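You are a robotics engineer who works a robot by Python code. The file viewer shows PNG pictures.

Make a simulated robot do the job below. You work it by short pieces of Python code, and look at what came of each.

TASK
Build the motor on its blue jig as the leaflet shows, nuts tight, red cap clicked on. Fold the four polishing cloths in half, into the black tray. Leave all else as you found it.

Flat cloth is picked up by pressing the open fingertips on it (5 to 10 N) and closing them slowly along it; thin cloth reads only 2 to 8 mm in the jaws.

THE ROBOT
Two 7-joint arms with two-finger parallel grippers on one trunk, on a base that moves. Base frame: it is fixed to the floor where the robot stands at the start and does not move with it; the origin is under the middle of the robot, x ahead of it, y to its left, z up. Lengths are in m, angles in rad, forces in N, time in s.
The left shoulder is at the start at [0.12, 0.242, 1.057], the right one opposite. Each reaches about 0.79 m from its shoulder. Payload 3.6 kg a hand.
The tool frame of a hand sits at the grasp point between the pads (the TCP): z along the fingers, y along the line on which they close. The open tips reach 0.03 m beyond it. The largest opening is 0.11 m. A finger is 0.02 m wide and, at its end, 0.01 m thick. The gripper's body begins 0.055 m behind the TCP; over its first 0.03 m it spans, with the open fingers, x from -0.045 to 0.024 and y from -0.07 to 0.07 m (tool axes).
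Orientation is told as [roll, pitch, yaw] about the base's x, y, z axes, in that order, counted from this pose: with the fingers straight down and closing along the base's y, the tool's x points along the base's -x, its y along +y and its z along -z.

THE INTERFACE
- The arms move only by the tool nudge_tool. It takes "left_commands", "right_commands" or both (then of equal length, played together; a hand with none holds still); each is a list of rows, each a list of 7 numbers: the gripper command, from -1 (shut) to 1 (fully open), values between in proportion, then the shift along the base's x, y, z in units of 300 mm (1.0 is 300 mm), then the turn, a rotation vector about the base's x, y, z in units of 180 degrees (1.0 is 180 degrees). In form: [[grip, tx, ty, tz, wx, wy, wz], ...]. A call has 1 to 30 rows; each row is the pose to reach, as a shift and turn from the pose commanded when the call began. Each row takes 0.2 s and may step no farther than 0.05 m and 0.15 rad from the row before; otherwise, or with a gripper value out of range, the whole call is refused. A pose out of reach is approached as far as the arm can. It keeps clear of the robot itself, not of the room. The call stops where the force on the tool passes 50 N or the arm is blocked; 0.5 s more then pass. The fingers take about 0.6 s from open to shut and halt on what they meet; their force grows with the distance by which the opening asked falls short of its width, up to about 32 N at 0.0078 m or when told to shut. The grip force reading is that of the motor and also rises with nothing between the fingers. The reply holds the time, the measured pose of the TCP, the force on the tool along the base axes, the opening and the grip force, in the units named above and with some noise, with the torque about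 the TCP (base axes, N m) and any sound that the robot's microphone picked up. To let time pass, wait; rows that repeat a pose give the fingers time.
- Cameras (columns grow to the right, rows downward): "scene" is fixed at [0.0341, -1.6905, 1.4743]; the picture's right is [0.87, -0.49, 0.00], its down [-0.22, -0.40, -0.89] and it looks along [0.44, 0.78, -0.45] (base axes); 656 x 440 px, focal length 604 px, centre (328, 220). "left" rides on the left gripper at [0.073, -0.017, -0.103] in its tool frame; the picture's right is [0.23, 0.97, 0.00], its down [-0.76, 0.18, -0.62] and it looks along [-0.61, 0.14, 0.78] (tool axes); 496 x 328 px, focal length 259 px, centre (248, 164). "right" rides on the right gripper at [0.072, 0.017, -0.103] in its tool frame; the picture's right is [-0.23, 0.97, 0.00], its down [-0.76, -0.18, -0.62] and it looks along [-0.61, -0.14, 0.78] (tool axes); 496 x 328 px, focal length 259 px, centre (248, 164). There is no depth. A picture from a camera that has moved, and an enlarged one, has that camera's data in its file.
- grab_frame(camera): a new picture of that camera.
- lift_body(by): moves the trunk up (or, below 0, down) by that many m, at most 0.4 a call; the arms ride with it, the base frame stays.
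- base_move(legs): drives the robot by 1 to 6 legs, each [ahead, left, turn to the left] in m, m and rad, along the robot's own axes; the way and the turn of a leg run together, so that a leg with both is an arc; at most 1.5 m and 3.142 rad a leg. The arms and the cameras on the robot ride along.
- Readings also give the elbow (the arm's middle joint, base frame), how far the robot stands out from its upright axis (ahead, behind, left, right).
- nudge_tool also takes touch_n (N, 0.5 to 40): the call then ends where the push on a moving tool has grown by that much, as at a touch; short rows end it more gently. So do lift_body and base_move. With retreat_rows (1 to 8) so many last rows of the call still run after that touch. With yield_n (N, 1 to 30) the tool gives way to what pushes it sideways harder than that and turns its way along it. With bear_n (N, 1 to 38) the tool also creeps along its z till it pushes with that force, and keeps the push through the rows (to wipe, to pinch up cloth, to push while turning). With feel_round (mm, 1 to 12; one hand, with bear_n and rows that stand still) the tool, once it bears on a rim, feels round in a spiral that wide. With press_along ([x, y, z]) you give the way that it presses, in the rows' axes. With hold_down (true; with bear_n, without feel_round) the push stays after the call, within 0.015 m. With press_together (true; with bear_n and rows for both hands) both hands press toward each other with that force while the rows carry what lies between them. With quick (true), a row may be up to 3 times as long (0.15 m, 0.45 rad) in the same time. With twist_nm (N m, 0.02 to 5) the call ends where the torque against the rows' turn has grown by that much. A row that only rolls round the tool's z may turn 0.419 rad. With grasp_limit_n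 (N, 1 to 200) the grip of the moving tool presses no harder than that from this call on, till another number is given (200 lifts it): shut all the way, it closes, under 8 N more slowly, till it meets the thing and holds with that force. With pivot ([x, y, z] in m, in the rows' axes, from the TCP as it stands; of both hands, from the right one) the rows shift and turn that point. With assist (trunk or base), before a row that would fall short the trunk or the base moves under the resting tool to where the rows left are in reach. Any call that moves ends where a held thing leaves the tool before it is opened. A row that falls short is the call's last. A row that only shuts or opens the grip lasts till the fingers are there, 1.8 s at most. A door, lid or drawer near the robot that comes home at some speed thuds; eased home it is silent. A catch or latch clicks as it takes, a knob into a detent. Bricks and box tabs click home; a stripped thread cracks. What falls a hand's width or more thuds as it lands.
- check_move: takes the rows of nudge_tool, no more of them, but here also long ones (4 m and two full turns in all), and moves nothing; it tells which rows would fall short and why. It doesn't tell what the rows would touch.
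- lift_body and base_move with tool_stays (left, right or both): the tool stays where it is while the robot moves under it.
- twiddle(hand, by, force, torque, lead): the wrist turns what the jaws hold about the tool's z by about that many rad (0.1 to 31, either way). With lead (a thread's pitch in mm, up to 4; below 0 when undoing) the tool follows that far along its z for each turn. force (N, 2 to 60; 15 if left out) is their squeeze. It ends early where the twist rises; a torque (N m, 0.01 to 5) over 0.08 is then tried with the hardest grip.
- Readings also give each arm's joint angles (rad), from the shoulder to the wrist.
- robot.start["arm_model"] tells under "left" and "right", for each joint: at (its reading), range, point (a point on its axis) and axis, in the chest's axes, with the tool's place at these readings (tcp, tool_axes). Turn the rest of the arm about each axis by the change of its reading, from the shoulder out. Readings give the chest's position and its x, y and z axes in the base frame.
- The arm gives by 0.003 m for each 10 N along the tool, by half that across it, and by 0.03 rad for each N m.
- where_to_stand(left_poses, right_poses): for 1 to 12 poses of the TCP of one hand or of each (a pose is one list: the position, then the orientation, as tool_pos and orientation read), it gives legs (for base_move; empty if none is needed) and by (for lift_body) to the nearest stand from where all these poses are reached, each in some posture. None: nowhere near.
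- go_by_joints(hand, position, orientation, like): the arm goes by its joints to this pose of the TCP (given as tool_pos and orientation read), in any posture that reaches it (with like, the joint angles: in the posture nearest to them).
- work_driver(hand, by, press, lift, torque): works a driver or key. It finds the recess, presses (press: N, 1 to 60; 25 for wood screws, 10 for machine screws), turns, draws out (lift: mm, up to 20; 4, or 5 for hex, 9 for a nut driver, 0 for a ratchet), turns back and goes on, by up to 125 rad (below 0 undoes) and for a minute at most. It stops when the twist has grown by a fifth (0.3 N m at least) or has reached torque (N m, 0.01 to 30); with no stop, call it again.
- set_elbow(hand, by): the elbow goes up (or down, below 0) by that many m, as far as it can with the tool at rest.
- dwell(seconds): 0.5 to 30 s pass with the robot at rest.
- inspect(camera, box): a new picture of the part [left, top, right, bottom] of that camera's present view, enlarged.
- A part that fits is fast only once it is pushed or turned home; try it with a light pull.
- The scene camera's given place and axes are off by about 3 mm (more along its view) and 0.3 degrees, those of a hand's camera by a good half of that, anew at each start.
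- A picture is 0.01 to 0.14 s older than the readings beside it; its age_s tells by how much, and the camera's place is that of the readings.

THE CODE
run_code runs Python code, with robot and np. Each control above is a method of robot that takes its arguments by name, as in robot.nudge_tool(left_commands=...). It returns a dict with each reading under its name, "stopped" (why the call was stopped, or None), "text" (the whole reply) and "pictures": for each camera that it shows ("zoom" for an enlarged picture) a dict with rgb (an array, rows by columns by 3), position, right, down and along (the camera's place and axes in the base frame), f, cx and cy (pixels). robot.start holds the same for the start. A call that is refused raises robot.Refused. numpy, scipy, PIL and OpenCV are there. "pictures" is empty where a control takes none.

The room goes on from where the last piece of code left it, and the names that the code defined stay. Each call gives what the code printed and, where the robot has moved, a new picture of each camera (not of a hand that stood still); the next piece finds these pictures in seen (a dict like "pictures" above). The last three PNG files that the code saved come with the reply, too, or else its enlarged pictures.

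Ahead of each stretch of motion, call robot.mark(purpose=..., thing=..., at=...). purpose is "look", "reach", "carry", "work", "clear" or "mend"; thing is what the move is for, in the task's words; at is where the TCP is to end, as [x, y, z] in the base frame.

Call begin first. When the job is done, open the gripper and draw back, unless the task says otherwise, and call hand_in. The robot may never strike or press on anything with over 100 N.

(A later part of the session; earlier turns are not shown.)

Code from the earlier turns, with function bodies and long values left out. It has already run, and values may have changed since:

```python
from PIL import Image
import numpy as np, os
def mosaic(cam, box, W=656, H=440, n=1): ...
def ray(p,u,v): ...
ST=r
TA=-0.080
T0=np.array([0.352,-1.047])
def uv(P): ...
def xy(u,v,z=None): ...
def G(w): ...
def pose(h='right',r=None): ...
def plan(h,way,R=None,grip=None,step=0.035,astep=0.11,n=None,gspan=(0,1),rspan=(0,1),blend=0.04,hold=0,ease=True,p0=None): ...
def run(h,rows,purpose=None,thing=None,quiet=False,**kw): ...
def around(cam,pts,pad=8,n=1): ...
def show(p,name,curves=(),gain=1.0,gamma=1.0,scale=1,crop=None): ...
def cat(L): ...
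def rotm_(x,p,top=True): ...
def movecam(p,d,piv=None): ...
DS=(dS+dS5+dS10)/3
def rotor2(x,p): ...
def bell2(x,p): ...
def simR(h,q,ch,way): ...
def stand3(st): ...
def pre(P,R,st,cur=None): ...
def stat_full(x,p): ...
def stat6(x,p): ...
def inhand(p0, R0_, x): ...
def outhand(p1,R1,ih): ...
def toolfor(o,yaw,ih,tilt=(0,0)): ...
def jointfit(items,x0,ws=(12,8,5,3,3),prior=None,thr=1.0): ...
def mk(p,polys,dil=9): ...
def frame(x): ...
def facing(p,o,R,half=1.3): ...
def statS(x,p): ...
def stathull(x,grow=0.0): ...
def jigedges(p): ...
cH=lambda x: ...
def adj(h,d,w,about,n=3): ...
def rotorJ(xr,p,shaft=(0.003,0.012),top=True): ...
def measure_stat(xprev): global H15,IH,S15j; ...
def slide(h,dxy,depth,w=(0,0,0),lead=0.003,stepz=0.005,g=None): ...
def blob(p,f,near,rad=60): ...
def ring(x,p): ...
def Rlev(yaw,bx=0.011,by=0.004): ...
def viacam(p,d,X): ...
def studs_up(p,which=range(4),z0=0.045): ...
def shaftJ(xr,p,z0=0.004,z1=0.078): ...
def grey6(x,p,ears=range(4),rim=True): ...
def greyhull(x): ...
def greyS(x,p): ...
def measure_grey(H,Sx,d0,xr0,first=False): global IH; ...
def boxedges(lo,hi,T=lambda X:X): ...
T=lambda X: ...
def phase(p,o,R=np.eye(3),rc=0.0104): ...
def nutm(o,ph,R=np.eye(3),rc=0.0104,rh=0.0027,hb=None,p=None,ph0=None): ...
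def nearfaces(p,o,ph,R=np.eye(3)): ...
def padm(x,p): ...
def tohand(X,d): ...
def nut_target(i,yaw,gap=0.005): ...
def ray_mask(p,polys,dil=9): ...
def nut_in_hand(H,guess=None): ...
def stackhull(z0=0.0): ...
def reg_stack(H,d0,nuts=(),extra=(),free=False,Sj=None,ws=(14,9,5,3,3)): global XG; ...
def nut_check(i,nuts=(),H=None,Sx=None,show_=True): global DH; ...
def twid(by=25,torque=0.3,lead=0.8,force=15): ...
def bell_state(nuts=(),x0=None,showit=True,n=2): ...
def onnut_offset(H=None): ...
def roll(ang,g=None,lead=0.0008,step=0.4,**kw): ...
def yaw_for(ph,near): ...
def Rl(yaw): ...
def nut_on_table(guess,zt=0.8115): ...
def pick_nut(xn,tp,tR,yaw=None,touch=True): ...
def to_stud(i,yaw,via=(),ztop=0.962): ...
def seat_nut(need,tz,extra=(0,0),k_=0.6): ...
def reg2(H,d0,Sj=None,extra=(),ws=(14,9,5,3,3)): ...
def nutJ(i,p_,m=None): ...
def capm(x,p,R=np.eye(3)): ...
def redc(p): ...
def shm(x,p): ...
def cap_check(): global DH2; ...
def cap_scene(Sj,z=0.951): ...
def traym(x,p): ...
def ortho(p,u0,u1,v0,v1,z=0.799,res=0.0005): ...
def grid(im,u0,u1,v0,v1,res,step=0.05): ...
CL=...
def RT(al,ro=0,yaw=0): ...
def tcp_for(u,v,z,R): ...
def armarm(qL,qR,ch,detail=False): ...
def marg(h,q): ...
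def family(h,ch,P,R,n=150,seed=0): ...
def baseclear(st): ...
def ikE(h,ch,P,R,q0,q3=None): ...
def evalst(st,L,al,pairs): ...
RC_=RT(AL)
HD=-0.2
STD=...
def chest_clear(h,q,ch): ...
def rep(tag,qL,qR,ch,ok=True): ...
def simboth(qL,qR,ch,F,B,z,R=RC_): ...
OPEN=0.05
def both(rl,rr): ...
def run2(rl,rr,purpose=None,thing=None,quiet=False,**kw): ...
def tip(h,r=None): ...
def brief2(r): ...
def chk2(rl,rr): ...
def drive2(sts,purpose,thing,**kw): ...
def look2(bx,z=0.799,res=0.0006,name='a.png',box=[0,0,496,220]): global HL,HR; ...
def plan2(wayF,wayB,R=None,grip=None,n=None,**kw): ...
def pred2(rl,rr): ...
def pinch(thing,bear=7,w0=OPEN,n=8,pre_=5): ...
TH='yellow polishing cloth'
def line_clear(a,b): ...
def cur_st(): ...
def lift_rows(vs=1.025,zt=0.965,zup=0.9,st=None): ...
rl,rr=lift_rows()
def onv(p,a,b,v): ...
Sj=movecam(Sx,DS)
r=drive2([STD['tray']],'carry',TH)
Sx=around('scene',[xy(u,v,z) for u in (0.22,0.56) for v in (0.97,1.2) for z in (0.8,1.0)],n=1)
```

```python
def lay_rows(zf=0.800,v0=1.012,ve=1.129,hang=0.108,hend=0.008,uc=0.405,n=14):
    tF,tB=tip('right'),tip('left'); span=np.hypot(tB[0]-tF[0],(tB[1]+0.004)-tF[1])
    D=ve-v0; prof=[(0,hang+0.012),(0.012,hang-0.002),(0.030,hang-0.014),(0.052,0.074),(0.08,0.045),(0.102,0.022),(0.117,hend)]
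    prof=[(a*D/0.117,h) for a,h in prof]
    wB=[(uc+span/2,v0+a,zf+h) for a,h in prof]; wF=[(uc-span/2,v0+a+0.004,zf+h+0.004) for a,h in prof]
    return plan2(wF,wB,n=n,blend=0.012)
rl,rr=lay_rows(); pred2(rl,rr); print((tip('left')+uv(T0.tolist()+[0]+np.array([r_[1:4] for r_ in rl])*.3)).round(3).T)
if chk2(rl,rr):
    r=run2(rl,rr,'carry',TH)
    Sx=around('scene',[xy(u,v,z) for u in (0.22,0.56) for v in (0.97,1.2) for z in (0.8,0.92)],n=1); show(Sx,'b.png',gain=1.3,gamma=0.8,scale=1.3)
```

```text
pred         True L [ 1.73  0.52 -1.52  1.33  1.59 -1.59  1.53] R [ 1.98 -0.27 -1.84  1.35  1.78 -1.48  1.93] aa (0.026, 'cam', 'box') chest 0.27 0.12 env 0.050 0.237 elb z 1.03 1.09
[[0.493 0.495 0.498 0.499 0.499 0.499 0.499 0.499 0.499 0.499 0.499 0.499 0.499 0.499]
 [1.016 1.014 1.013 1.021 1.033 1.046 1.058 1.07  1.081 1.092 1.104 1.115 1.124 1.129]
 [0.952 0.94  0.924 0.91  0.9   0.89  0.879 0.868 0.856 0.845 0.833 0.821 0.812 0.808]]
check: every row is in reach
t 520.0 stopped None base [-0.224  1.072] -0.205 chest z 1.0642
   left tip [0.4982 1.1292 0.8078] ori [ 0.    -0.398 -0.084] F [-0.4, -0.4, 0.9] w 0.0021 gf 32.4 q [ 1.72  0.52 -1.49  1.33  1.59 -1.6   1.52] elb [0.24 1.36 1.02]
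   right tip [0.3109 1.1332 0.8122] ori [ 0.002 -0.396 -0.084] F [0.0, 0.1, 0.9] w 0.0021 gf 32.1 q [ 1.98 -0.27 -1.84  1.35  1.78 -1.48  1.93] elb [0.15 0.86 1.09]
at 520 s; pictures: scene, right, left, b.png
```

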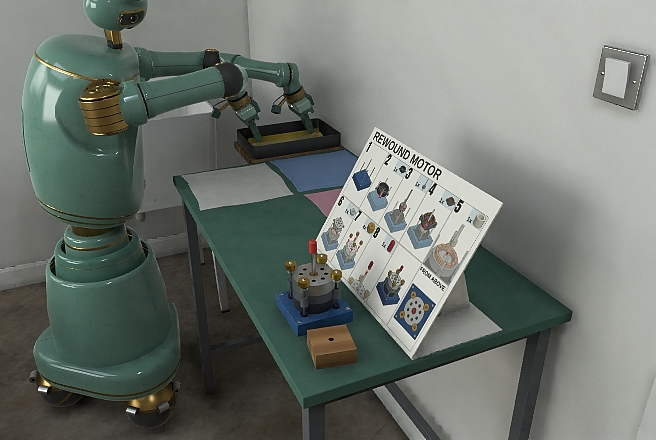

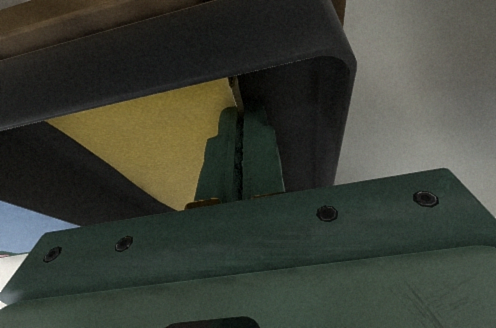

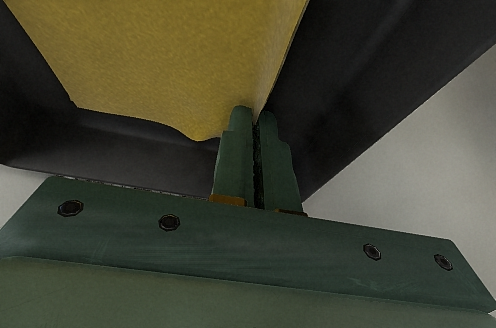

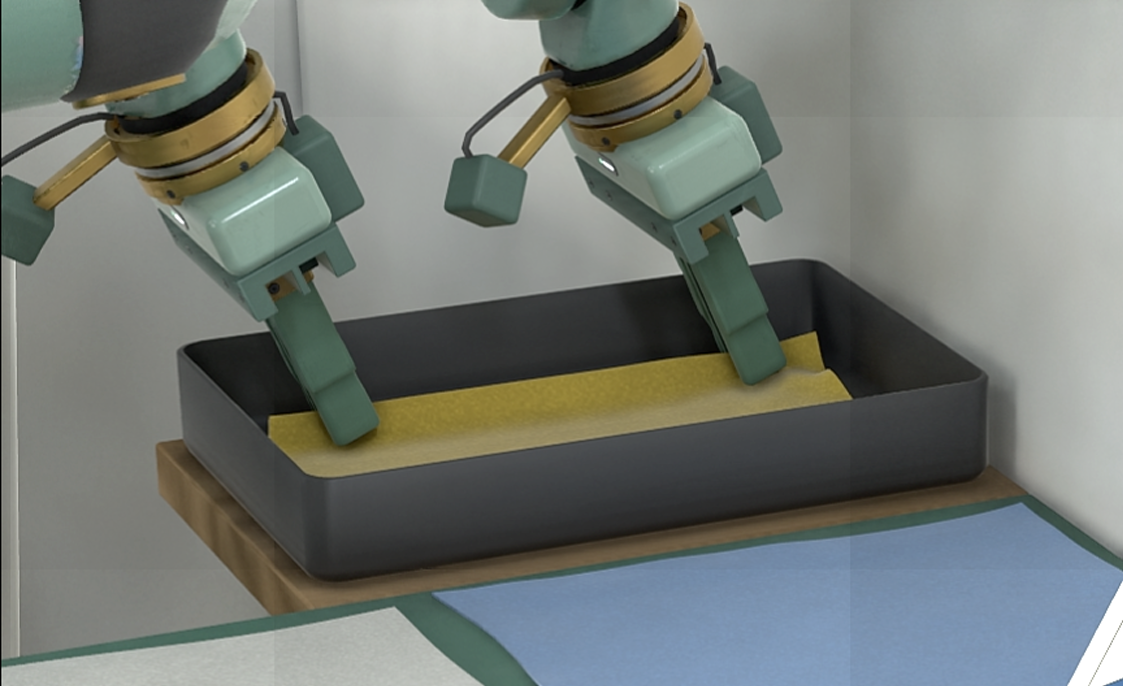

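```python
look2((0.22,0.58,0.95,1.22),z=0.804,res=0.0004)
```

```text
at 520 s; pictures: a.png
```

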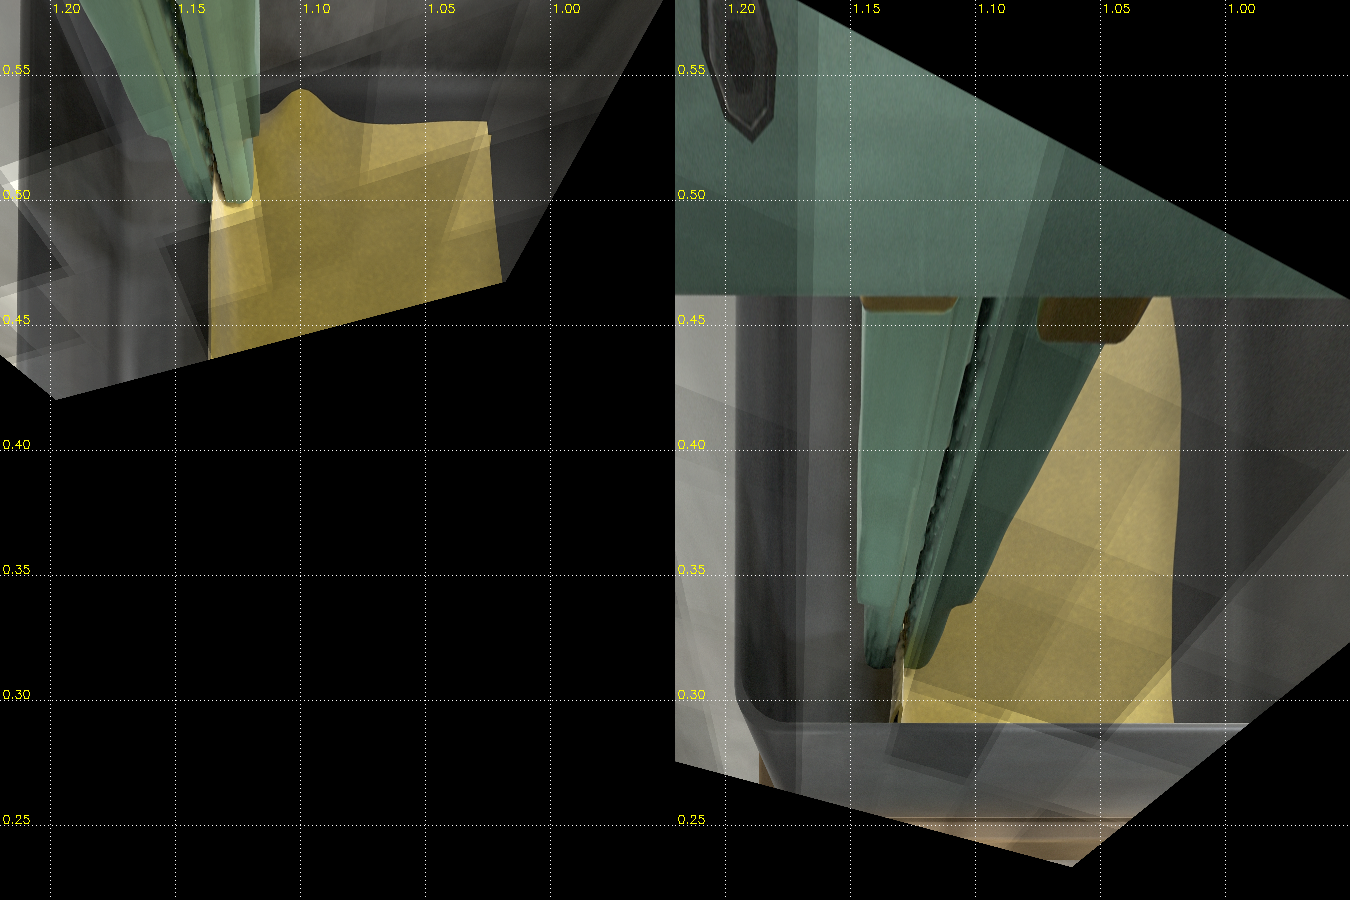

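```python
def ready_rows(c,zt=0.905,n=9):
    F,B=CL[c]; st=STD[c]
    PF,RF=pre(tcp_for(F[0],F[1]+0.002,zt+0.002,RC_),RC_,st); PB,RB=pre(tcp_for(B[0],B[1],zt-0.002,RC_),RC_,st)
    pF,pB=pose('right')[0],pose('left')[0]; up=np.array([0,0,0.07])
    return plan('left',[pB+up,PB],RB,n=n,blend=0.03,grip=G(OPEN),gspan=(0.5,1)),plan('right',[pF+up,PF],RF,n=n,blend=0.03,grip=G(OPEN),gspan=(0.5,1))
def release(thing,w=0.022):
    rows=[[G(w),0,0,0,0,0,0]]; return run2(rows,rows,'clear',thing,quiet=True)
def look_tray(z=0.806):
    global Sx
    look2((0.22,0.58,0.95,1.22),z=z,res=0.0004)
    Sx=around('scene',[xy(u,v,z) for u in (0.22,0.56) for v in (0.97,1.2) for z in (0.8,0.88)],n=2); show(Sx,'b.png',gain=1.3,gamma=0.8,scale=1.5)
release(TH)
rl,rr=ready_rows('white'); pred2(rl,rr)
if chk2(rl,rr):
    run2(rl,rr,'clear',TH); look_tray()
print(line_clear(cur_st(),STD['white']))
```

```text
pred         True L [ 1.9   0.37 -1.48  1.3   1.8  -1.82  1.69] R [ 2.19 -0.06 -1.73  1.61  1.97 -1.6   1.98] aa (0.028, 'cam', 'box') chest 0.25 0.10 env 0.070 0.256 elb z 1.08 1.16
check: every row is in reach
t 523.2 stopped None base [-0.224  1.072] -0.205 chest z 1.064
   left tip [0.4789 1.0662 0.903 ] ori [ 0.004 -0.402 -0.091] F [0.3, -0.2, 0.3] w 0.0506 gf 0.1 q [ 1.91  0.37 -1.5   1.3   1.8  -1.81  1.68] elb [0.25 1.31 1.08]
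   right tip [0.2921 1.0781 0.9072] ori [-0.007 -0.401 -0.079] F [-0.2, 0.3, 0.0] w 0.0501 gf 0.1 q [ 2.19 -0.06 -1.74  1.61  1.97 -1.6   1.97] elb [0.14 0.8  1.16]
0.04728846747668752
at 523 s; pictures: scene, right, left, a.png, b.png
```

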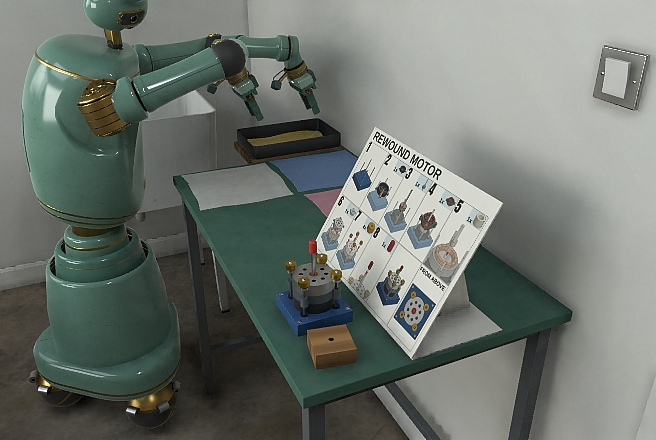

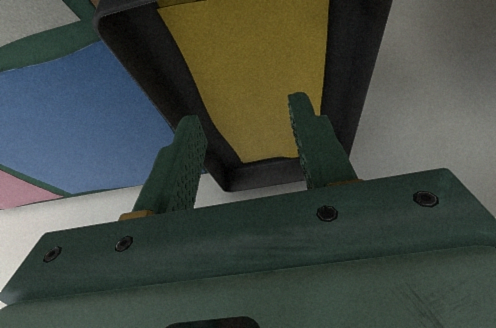

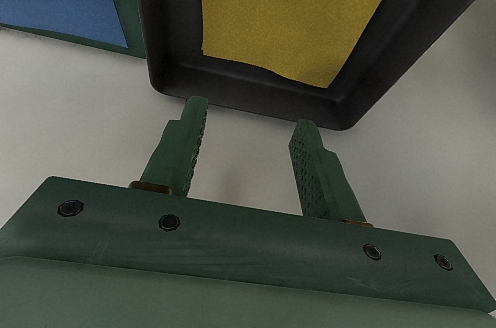

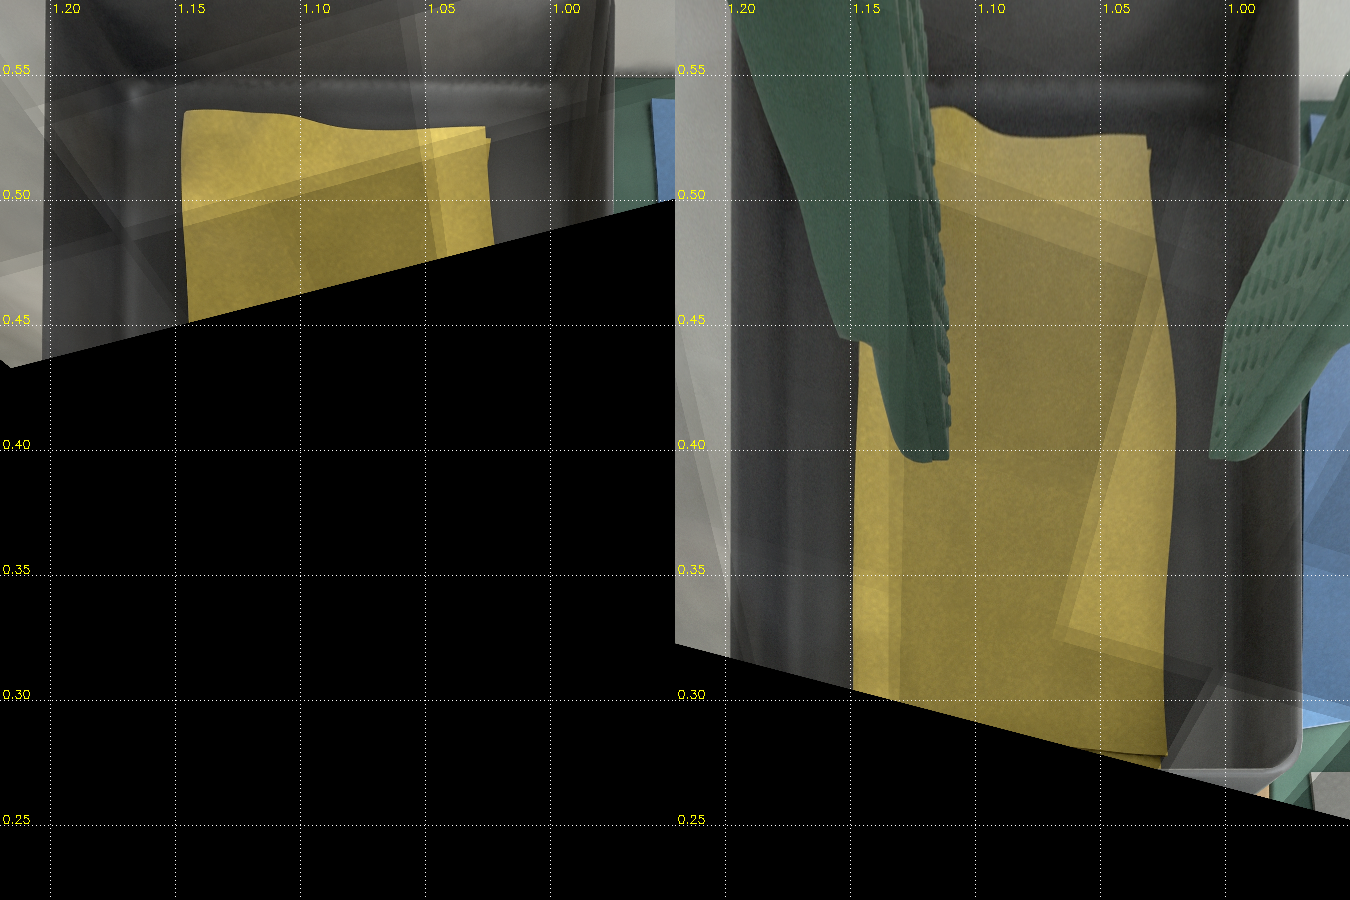

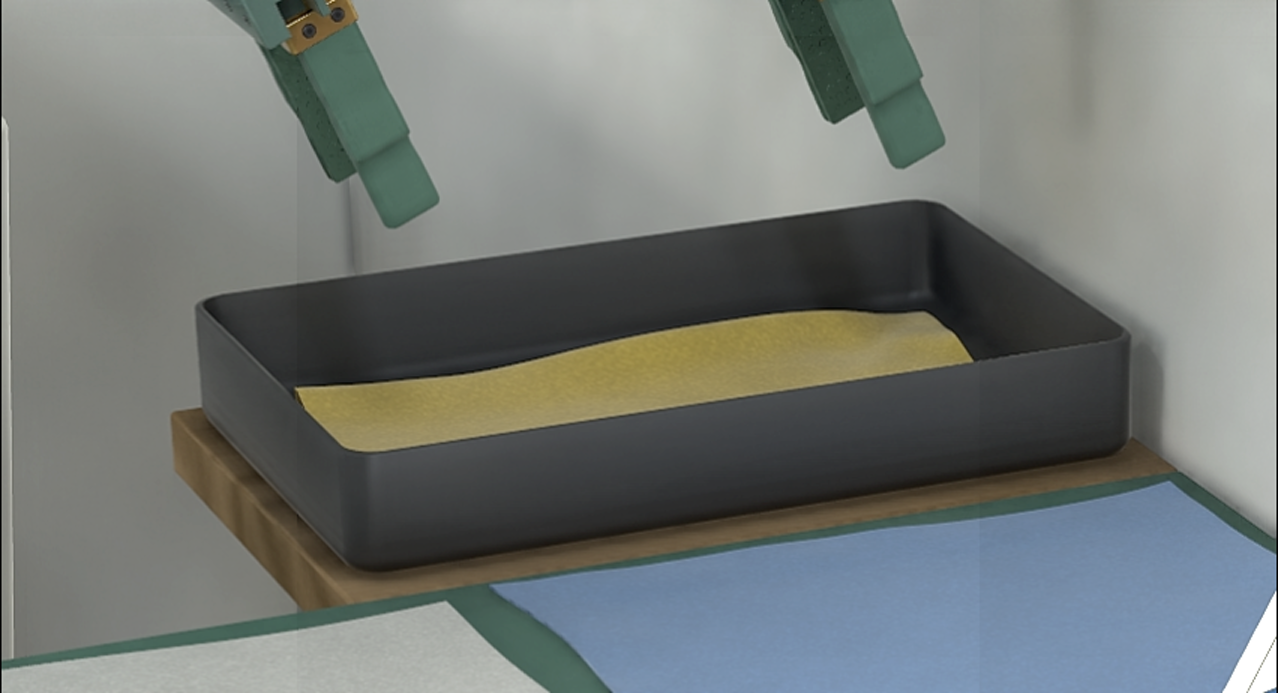

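```python
TH='white polishing cloth'
r=drive2([STD['white']],'reach',TH)
look2((0.0,0.56,0.66,1.04),res=0.0005)
```

```text
t 525.9 stopped None base [-0.455  0.837] -0.194 chest z 1.064
   left tip [0.2452 0.8319 0.9031] ori [ 0.003 -0.401 -0.086] F [0.2, -0.2, -0.2] w 0.0506 gf 0.0 q [ 1.91  0.37 -1.5   1.3   1.8  -1.81  1.68] elb [0.01 1.08 1.08]
   right tip [0.0582 0.8425 0.9073] ori [-0.005 -0.402 -0.071] F [-0.2, 0.3, 0.0] w 0.0501 gf 0.0 q [ 2.19 -0.06 -1.74  1.61  1.97 -1.6   1.97] elb [-0.09  0.57  1.16]
at 526 s; pictures: scene, right, left, a.png
```

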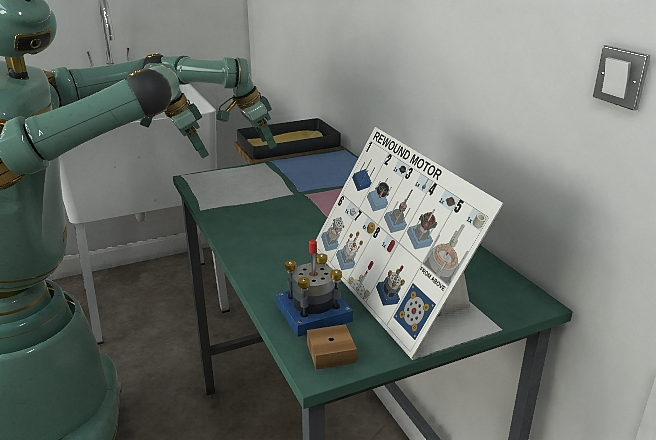

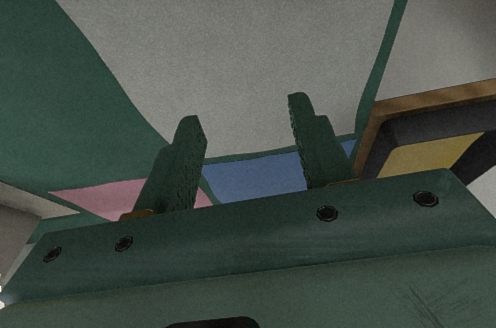

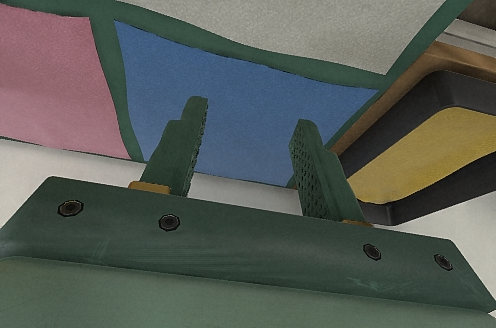

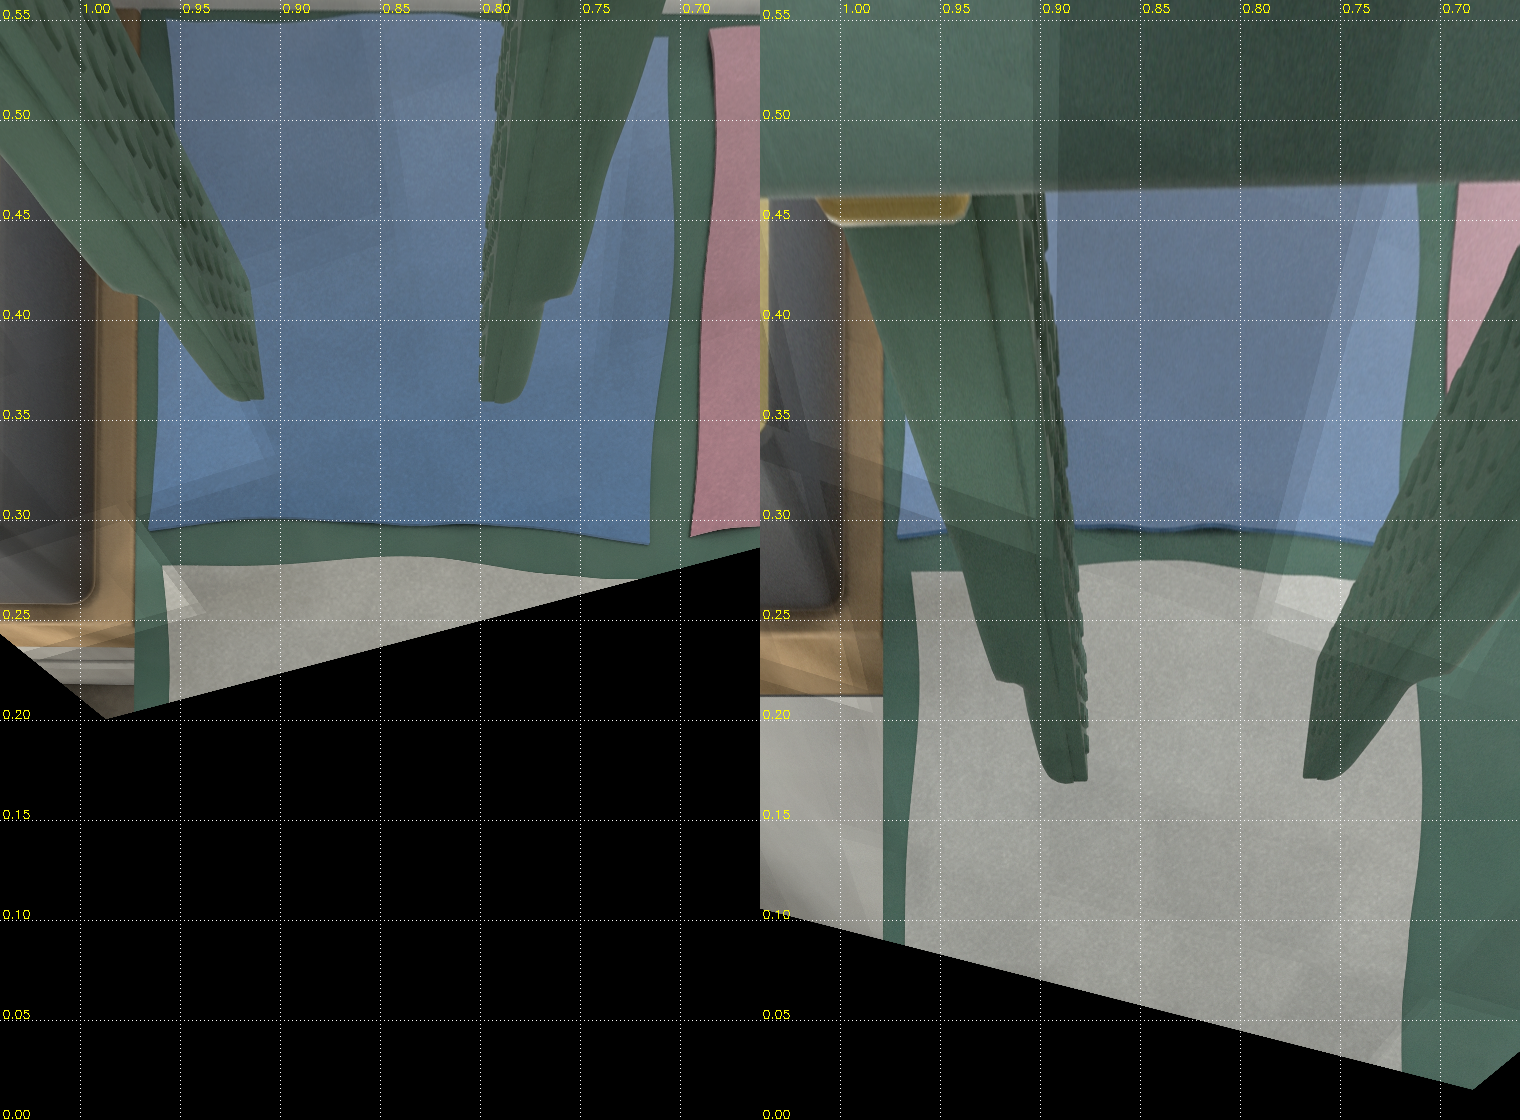

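```python
def down_pinch(F,B,thing,zF=0.8062,zB=0.8022):
    global Sx
    rl,rr=plan2([(*F,0.83),(*F,zF)],[(*B,0.826),(*B,zB)],step=0.025,blend=0.02); pred2(rl,rr)
    if not chk2(rl,rr): return
    r=run2(rl,rr,'reach',thing)
    if r['stopped']: return
    r=pinch(thing,pre_=3)
    Sx=around('scene',[xy(u,v,z) for u in (F[0]-0.05,B[0]+0.05) for v in (F[1]-0.15,F[1]+0.15) for z in (0.8,0.9)],n=1); show(Sx,'b.png',gain=1.2,gamma=0.85)
down_pinch((0.056,0.8435),(0.244,0.8325),TH)
```

```text
pred         True L [ 1.73  0.38 -1.55  1.31  1.59 -1.62  1.65] R [ 2.   -0.09 -1.87  1.62  1.72 -1.48  2.04] aa (0.029, 'cam', 'box') chest 0.25 0.12 env 0.305 0.356 elb z 1.02 1.10
check: every row is in reach
t 527.8 stopped None base [-0.455  0.837] -0.194 chest z 1.064
   left tip [0.2442 0.8329 0.8019] ori [ 0.002 -0.4   -0.077] F [0.0, 0.0, 0.1] w 0.0506 gf 0.1 q [ 1.73  0.38 -1.54  1.3   1.58 -1.63  1.66] elb [0.01 1.08 1.02]
   right tip [0.0558 0.8443 0.8055] ori [-0.005 -0.399 -0.08 ] F [-0.3, 0.2, 0.2] w 0.0501 gf 0.1 q [ 2.   -0.1  -1.87  1.61  1.72 -1.48  2.04] elb [-0.08  0.57  1.1 ]
t 535.3 stopped None base [-0.455  0.837] -0.194 chest z 1.0641
   left tip [0.2433 0.8318 0.8015] ori [-0.005 -0.398 -0.079] F [-1.0, -1.1, 6.9] w 0.006 gf 3.5 q [ 1.72  0.38 -1.53  1.3   1.58 -1.62  1.65] elb [0.01 1.08 1.02]
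   right tip [0.0562 0.844  0.8051] ori [ 0.    -0.412 -0.084] F [1.4, -0.3, 7.3] w 0.0023 gf 31.7 q [ 2.   -0.1  -1.87  1.62  1.7  -1.48  2.05] elb [-0.08  0.57  1.1 ]
at 535 s; pictures: scene, right, left, b.png
```

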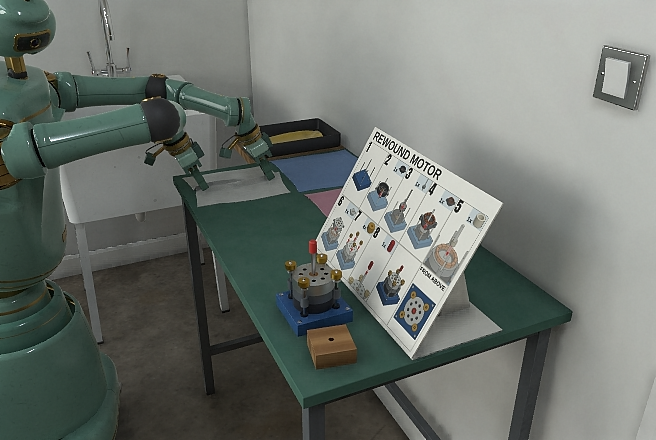

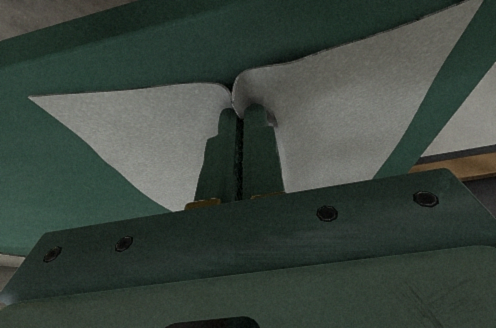

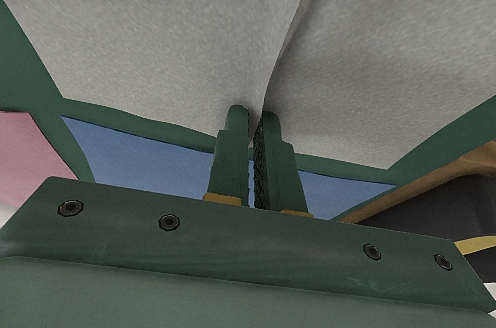

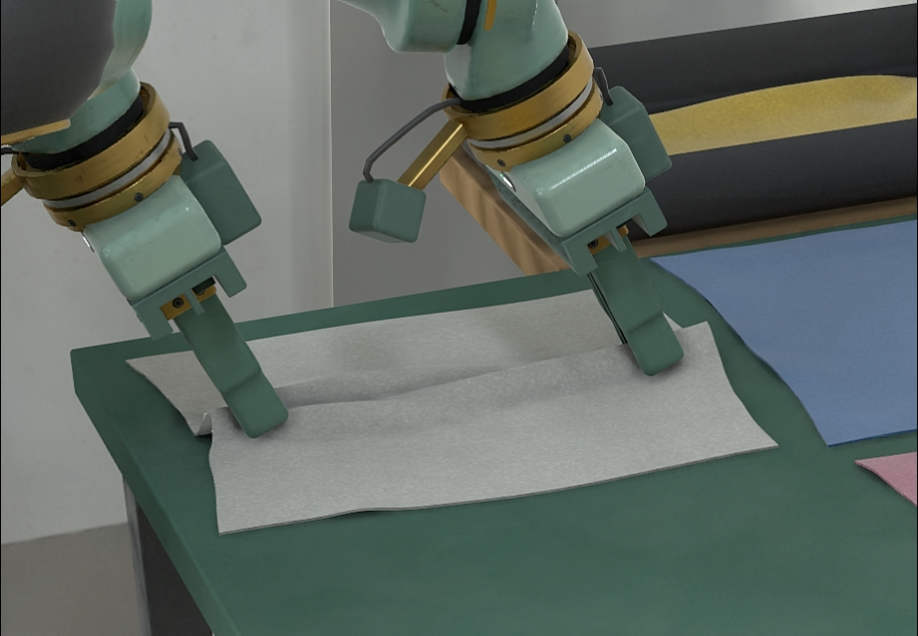

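```python
A=mosaic('right',[165,45,320,175],n=1); B_=mosaic('left',[175,0,340,170],n=1)
show(A,'a.png',gain=1.6,gamma=0.8); show(B_,'c.png',gain=1.4,gamma=0.8)
Sx=around('scene',[xy(u,v,z) for u in (0.02,0.29) for v in (0.8,0.88) for z in (0.8,0.84)],n=3); show(Sx,'b.png',gain=1.3,gamma=1.0,scale=2)
print(ST['text'])
```

```text
time: 535.3
left_tool_pos: [0.6562, -0.2368, 0.8309]
left_orientation: [-0.005, -0.398, -0.079]
left_force: [-1.0, -1.1, 6.9]
left_mean force: [-0.65, -0.87, 6.82]
left_moment: [-0.01, 0.06, -0.01]
left_grip_width: 0.006
left_grasp_force: 3.5
left_joint angles: [1.724, 0.379, -1.532, 1.304, 1.58, -1.621, 1.649]
left_elbow: [0.451, 0.0269, 1.021]
right_tool_pos: [0.4703, -0.2098, 0.8345]
right_orientation: [0.0, -0.412, -0.084]
right_force: [1.4, -0.3, 7.3]
right_mean force: [1.03, -0.41, 7.1]
right_moment: [-0.06, -0.09, -0.04]
right_grip_width: 0.0023
right_grasp_force: 31.7
right_joint angles: [2.0, -0.098, -1.873, 1.62, 1.703, -1.477, 2.051]
right_elbow: [0.3199, -0.469, 1.095]
left joints allow a turn about the tool's z of: [4.538, -1.222]
right joints allow a turn about the tool's z of: [1.222, -5.061]
trunk travel left (down, up): [-0.177, 0.586]
robot x, y, heading: [-0.0347, -0.1761, -0.274]
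stands out: [0.71, 0.29, 0.4, 0.3]
chest position: [0.056, -0.205, 1.0641]
chest axes: [[0.9251, -0.2585, -0.2782], [0.2692, 0.9631, 0.0003], [0.2679, -0.0751, 0.9605]]
at 535 s; pictures: a.png, c.png, b.png
```

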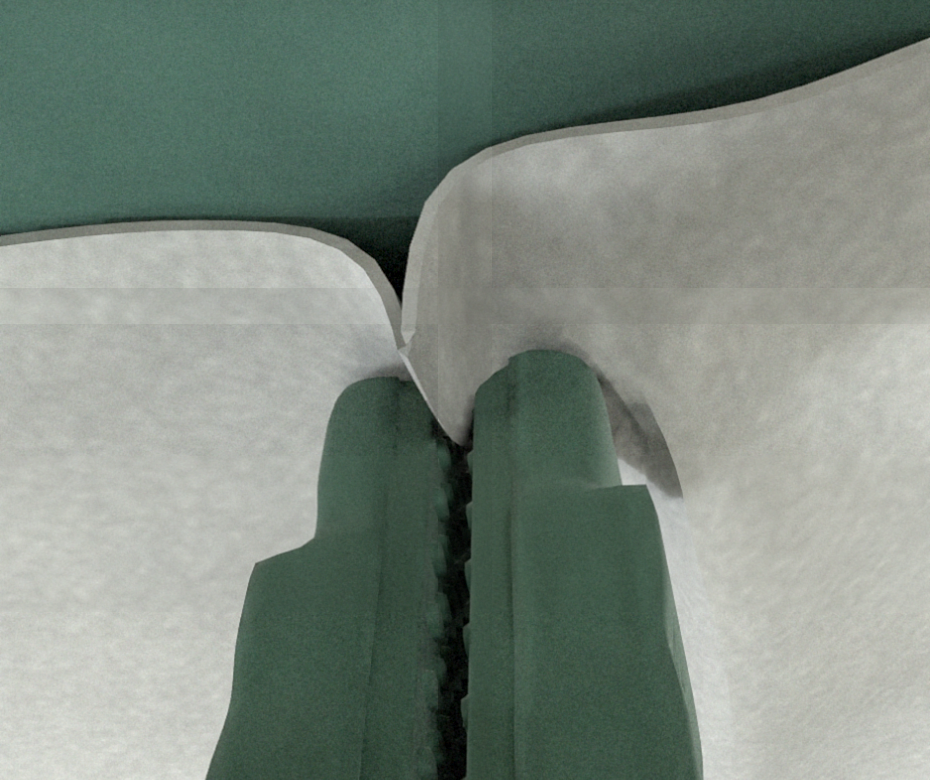

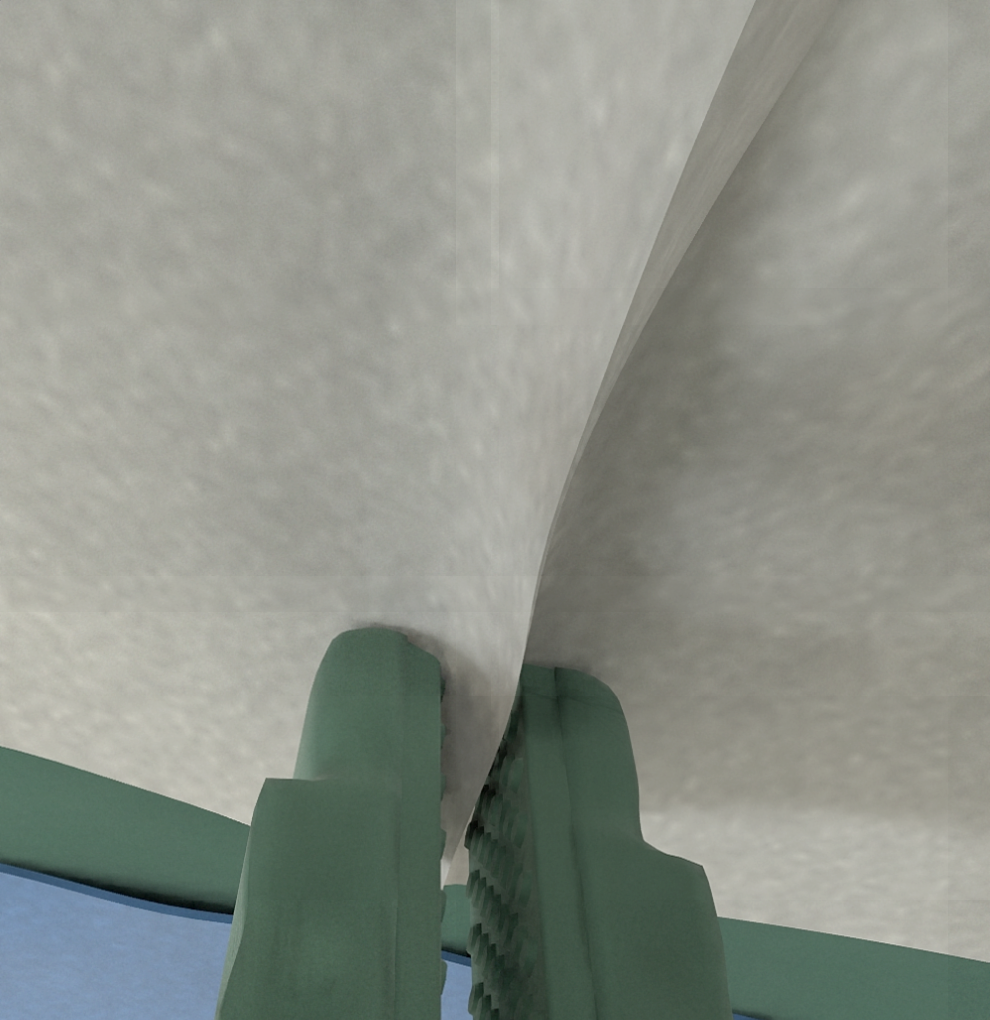

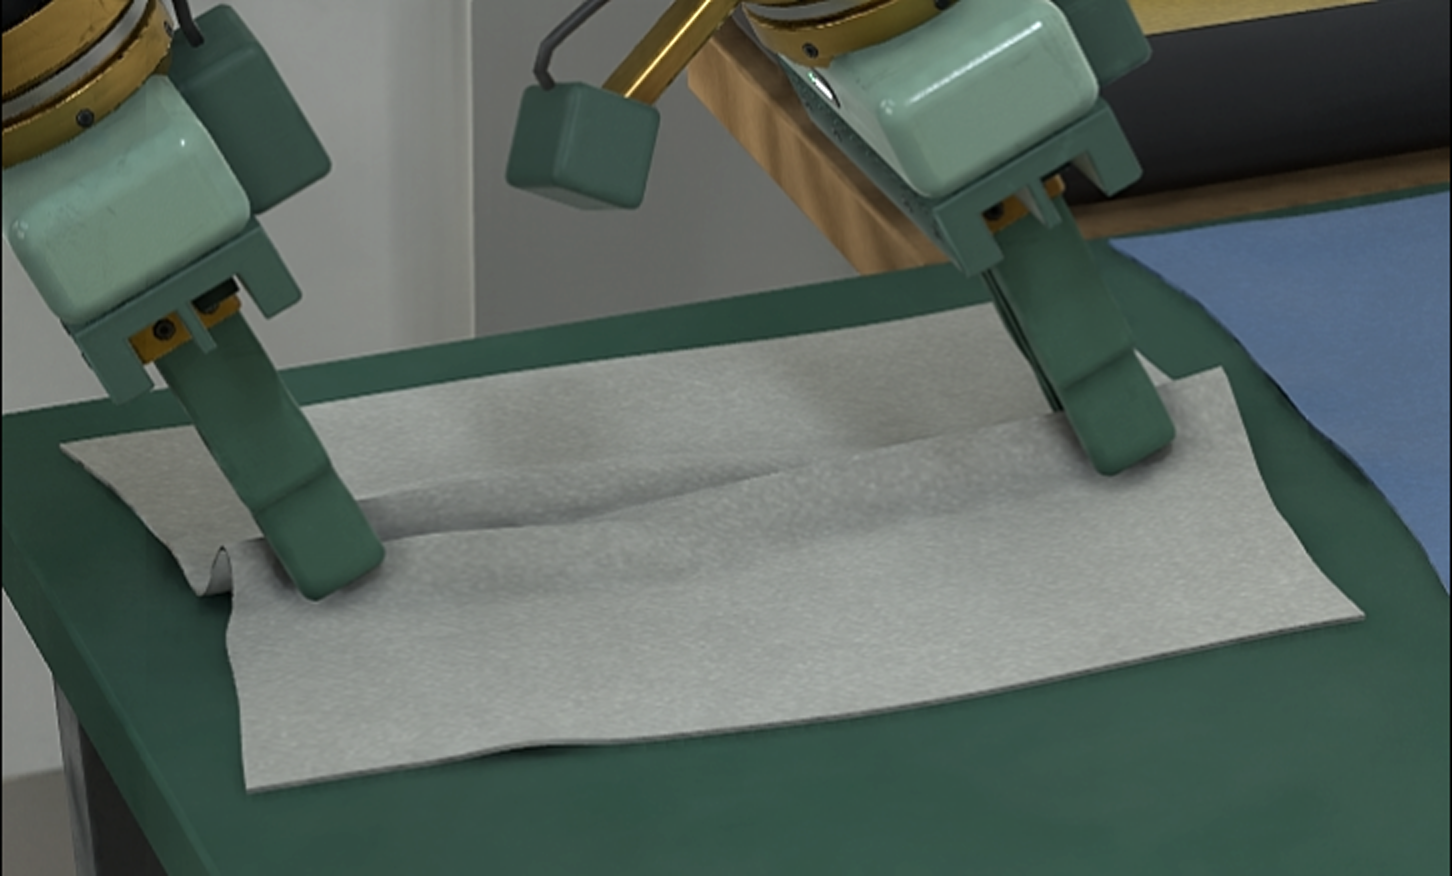

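```python
Sx=around('scene',[xy(u,v,z) for u in (0.0,0.3) for v in (0.7,0.98) for z in (0.8,0.84)],n=2); Sj=movecam(Sx,DS)
bx=(0.0,0.30,0.69,0.99); HL=mosaic('left',[0,0,496,220],n=1); HR=mosaic('right',[0,0,496,220],n=1)
ims=[grid(np.clip(255*(ortho(p_,*bx,z=z_,res=0.0005)/255.)**0.75*1.1,0,255).astype(np.uint8),*bx,0.0005,0.025) for p_,z_ in ((HL,0.7995),(HR,0.8),(Sj,0.798))]
Image.fromarray(np.hstack(ims)).save('a.png')
```

```text
at 535 s; pictures: a.png
```

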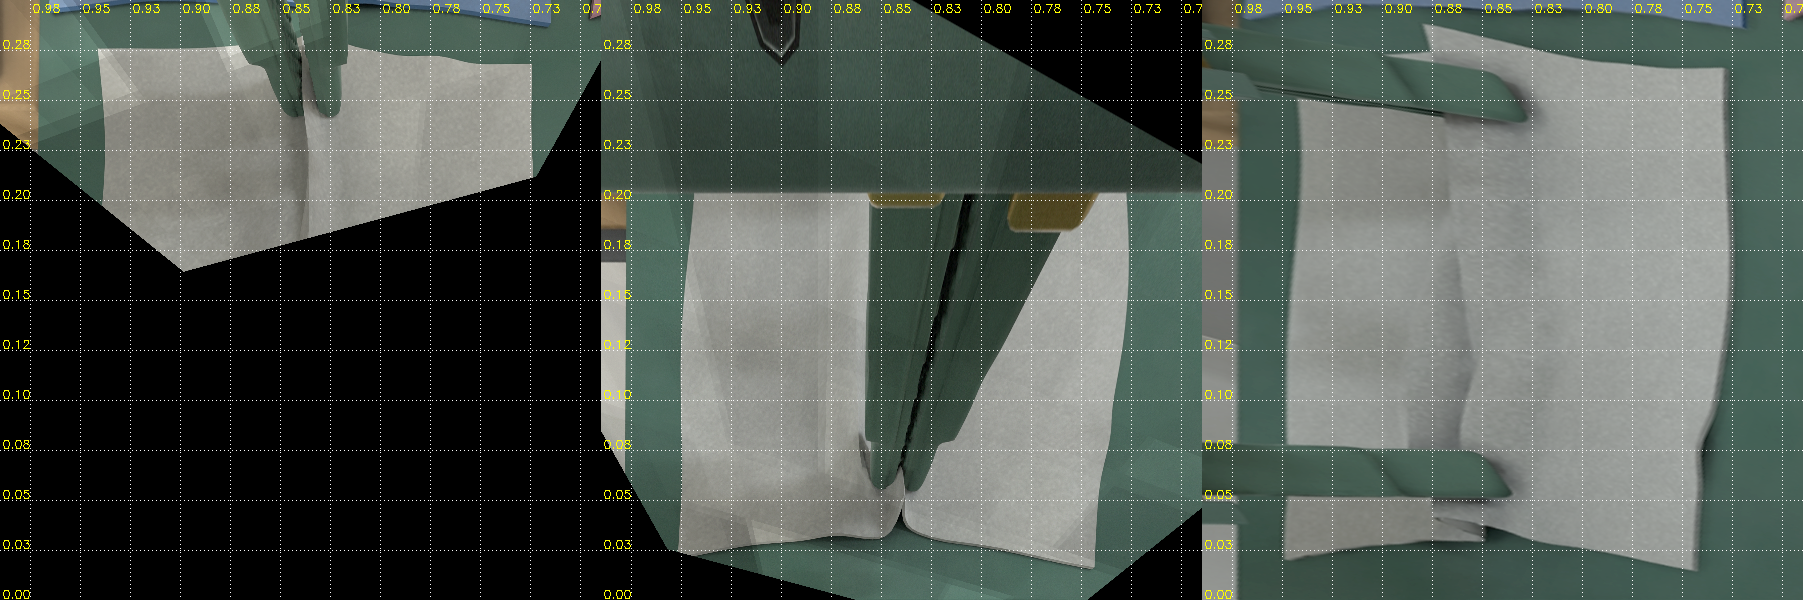

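```python
r=run('left',[[-1.0,0,0,0,0,0,0]]*2,'work',TH,quiet=True); brief2(r)
```

```text
t 535.8 stopped None base [-0.455  0.837] -0.194 chest z 1.0641
   left tip [0.2433 0.8318 0.8015] ori [-0.005 -0.398 -0.079] F [-1.1, -1.1, 6.7] w 0.006 gf 3.7 q [ 1.72  0.38 -1.53  1.3   1.58 -1.62  1.65] elb [0.01 1.08 1.02]
   right tip [0.0562 0.844  0.8051] ori [ 0.    -0.412 -0.084] F [1.3, -0.4, 7.5] w 0.0023 gf 31.9 q [ 2.   -0.1  -1.87  1.62  1.7  -1.48  2.05] elb [-0.08  0.57  1.1 ]
at 536 s; pictures: scene
```

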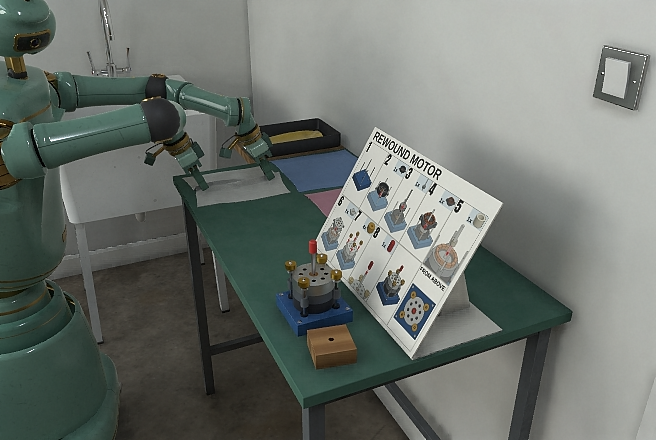

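```python
r=run('left',[[G(0.011),0,0,0,0,0,0],[-1.0,0,0,0,0,0,0],[-1.0,0,0,0,0,0,0]],'mend',TH,quiet=True); brief2(r)
```

```text
t 547.5 stopped None base [-0.455  0.837] -0.194 chest z 1.064
   left tip [0.2432 0.8314 0.8016] ori [-0.003 -0.396 -0.078] F [-0.3, 0.2, 1.0] w 0.0023 gf 9.7 q [ 1.72  0.38 -1.53  1.3   1.58 -1.63  1.65] elb [0.01 1.08 1.02]
   right tip [0.0562 0.8439 0.8051] ori [-0.002 -0.41  -0.082] F [0.4, -0.6, 8.0] w 0.0023 gf 31.8 q [ 2.   -0.1  -1.87  1.62  1.7  -1.48  2.05] elb [-0.08  0.57  1.1 ]
at 547 s; pictures: scene, left
```

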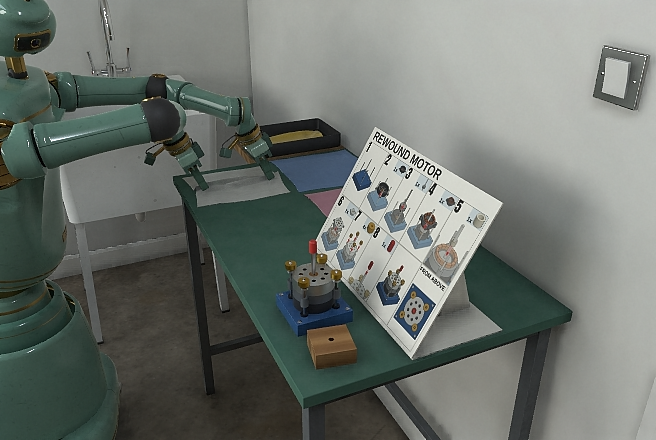

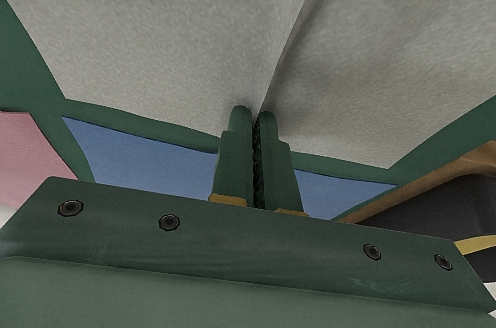

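```python
def lift_look(thing,**kw):
    global Sx
    rl,rr=lift_rows(**kw); pred2(rl,rr)
    if not chk2(rl,rr): return
    r=run2(rl,rr,'work',thing); F,B=tip('right'),tip('left')
    Sx=around('scene',[xy(u,v,z) for u in (F[0]-0.05,B[0]+0.05) for v in (F[1]-0.04,F[1]+0.04) for z in (0.81,1.0)],n=2); show(Sx,'b.png',gain=1.2,gamma=0.9,scale=1.4)
    show(mosaic('right',[170,0,320,130],n=1),'a.png',gain=1.5,gamma=0.8)
lift_look(TH,vs=1.018,zt=0.97)
```

```text
pred         True L [ 2.01  0.12 -1.44  0.92  1.88 -1.89  1.58] R [ 2.27  0.12 -1.67  1.63  2.1  -1.67  1.83] aa (0.026, 'cam', 'box') chest 0.23 0.11 env 0.285 0.373 elb z 1.11 1.18
check: every row is in reach
t 550.6 stopped None base [-0.455  0.837] -0.194 chest z 1.0641
   left tip [0.2639 0.7793 0.9628] ori [ 0.004 -0.407 -0.08 ] F [-0.1, 0.4, -0.2] w 0.0023 gf 10.4 q [ 2.    0.13 -1.43  0.94  1.86 -1.9   1.59] elb [0.01 1.   1.11]
   right tip [0.0763 0.7801 0.9685] ori [-0.002 -0.388 -0.072] F [0.0, 0.3, 0.0] w 0.0021 gf 32.2 q [ 2.27  0.12 -1.68  1.63  2.11 -1.67  1.82] elb [-0.11  0.51  1.18]
at 552 s; pictures: scene, right, left, b.png, a.png
```

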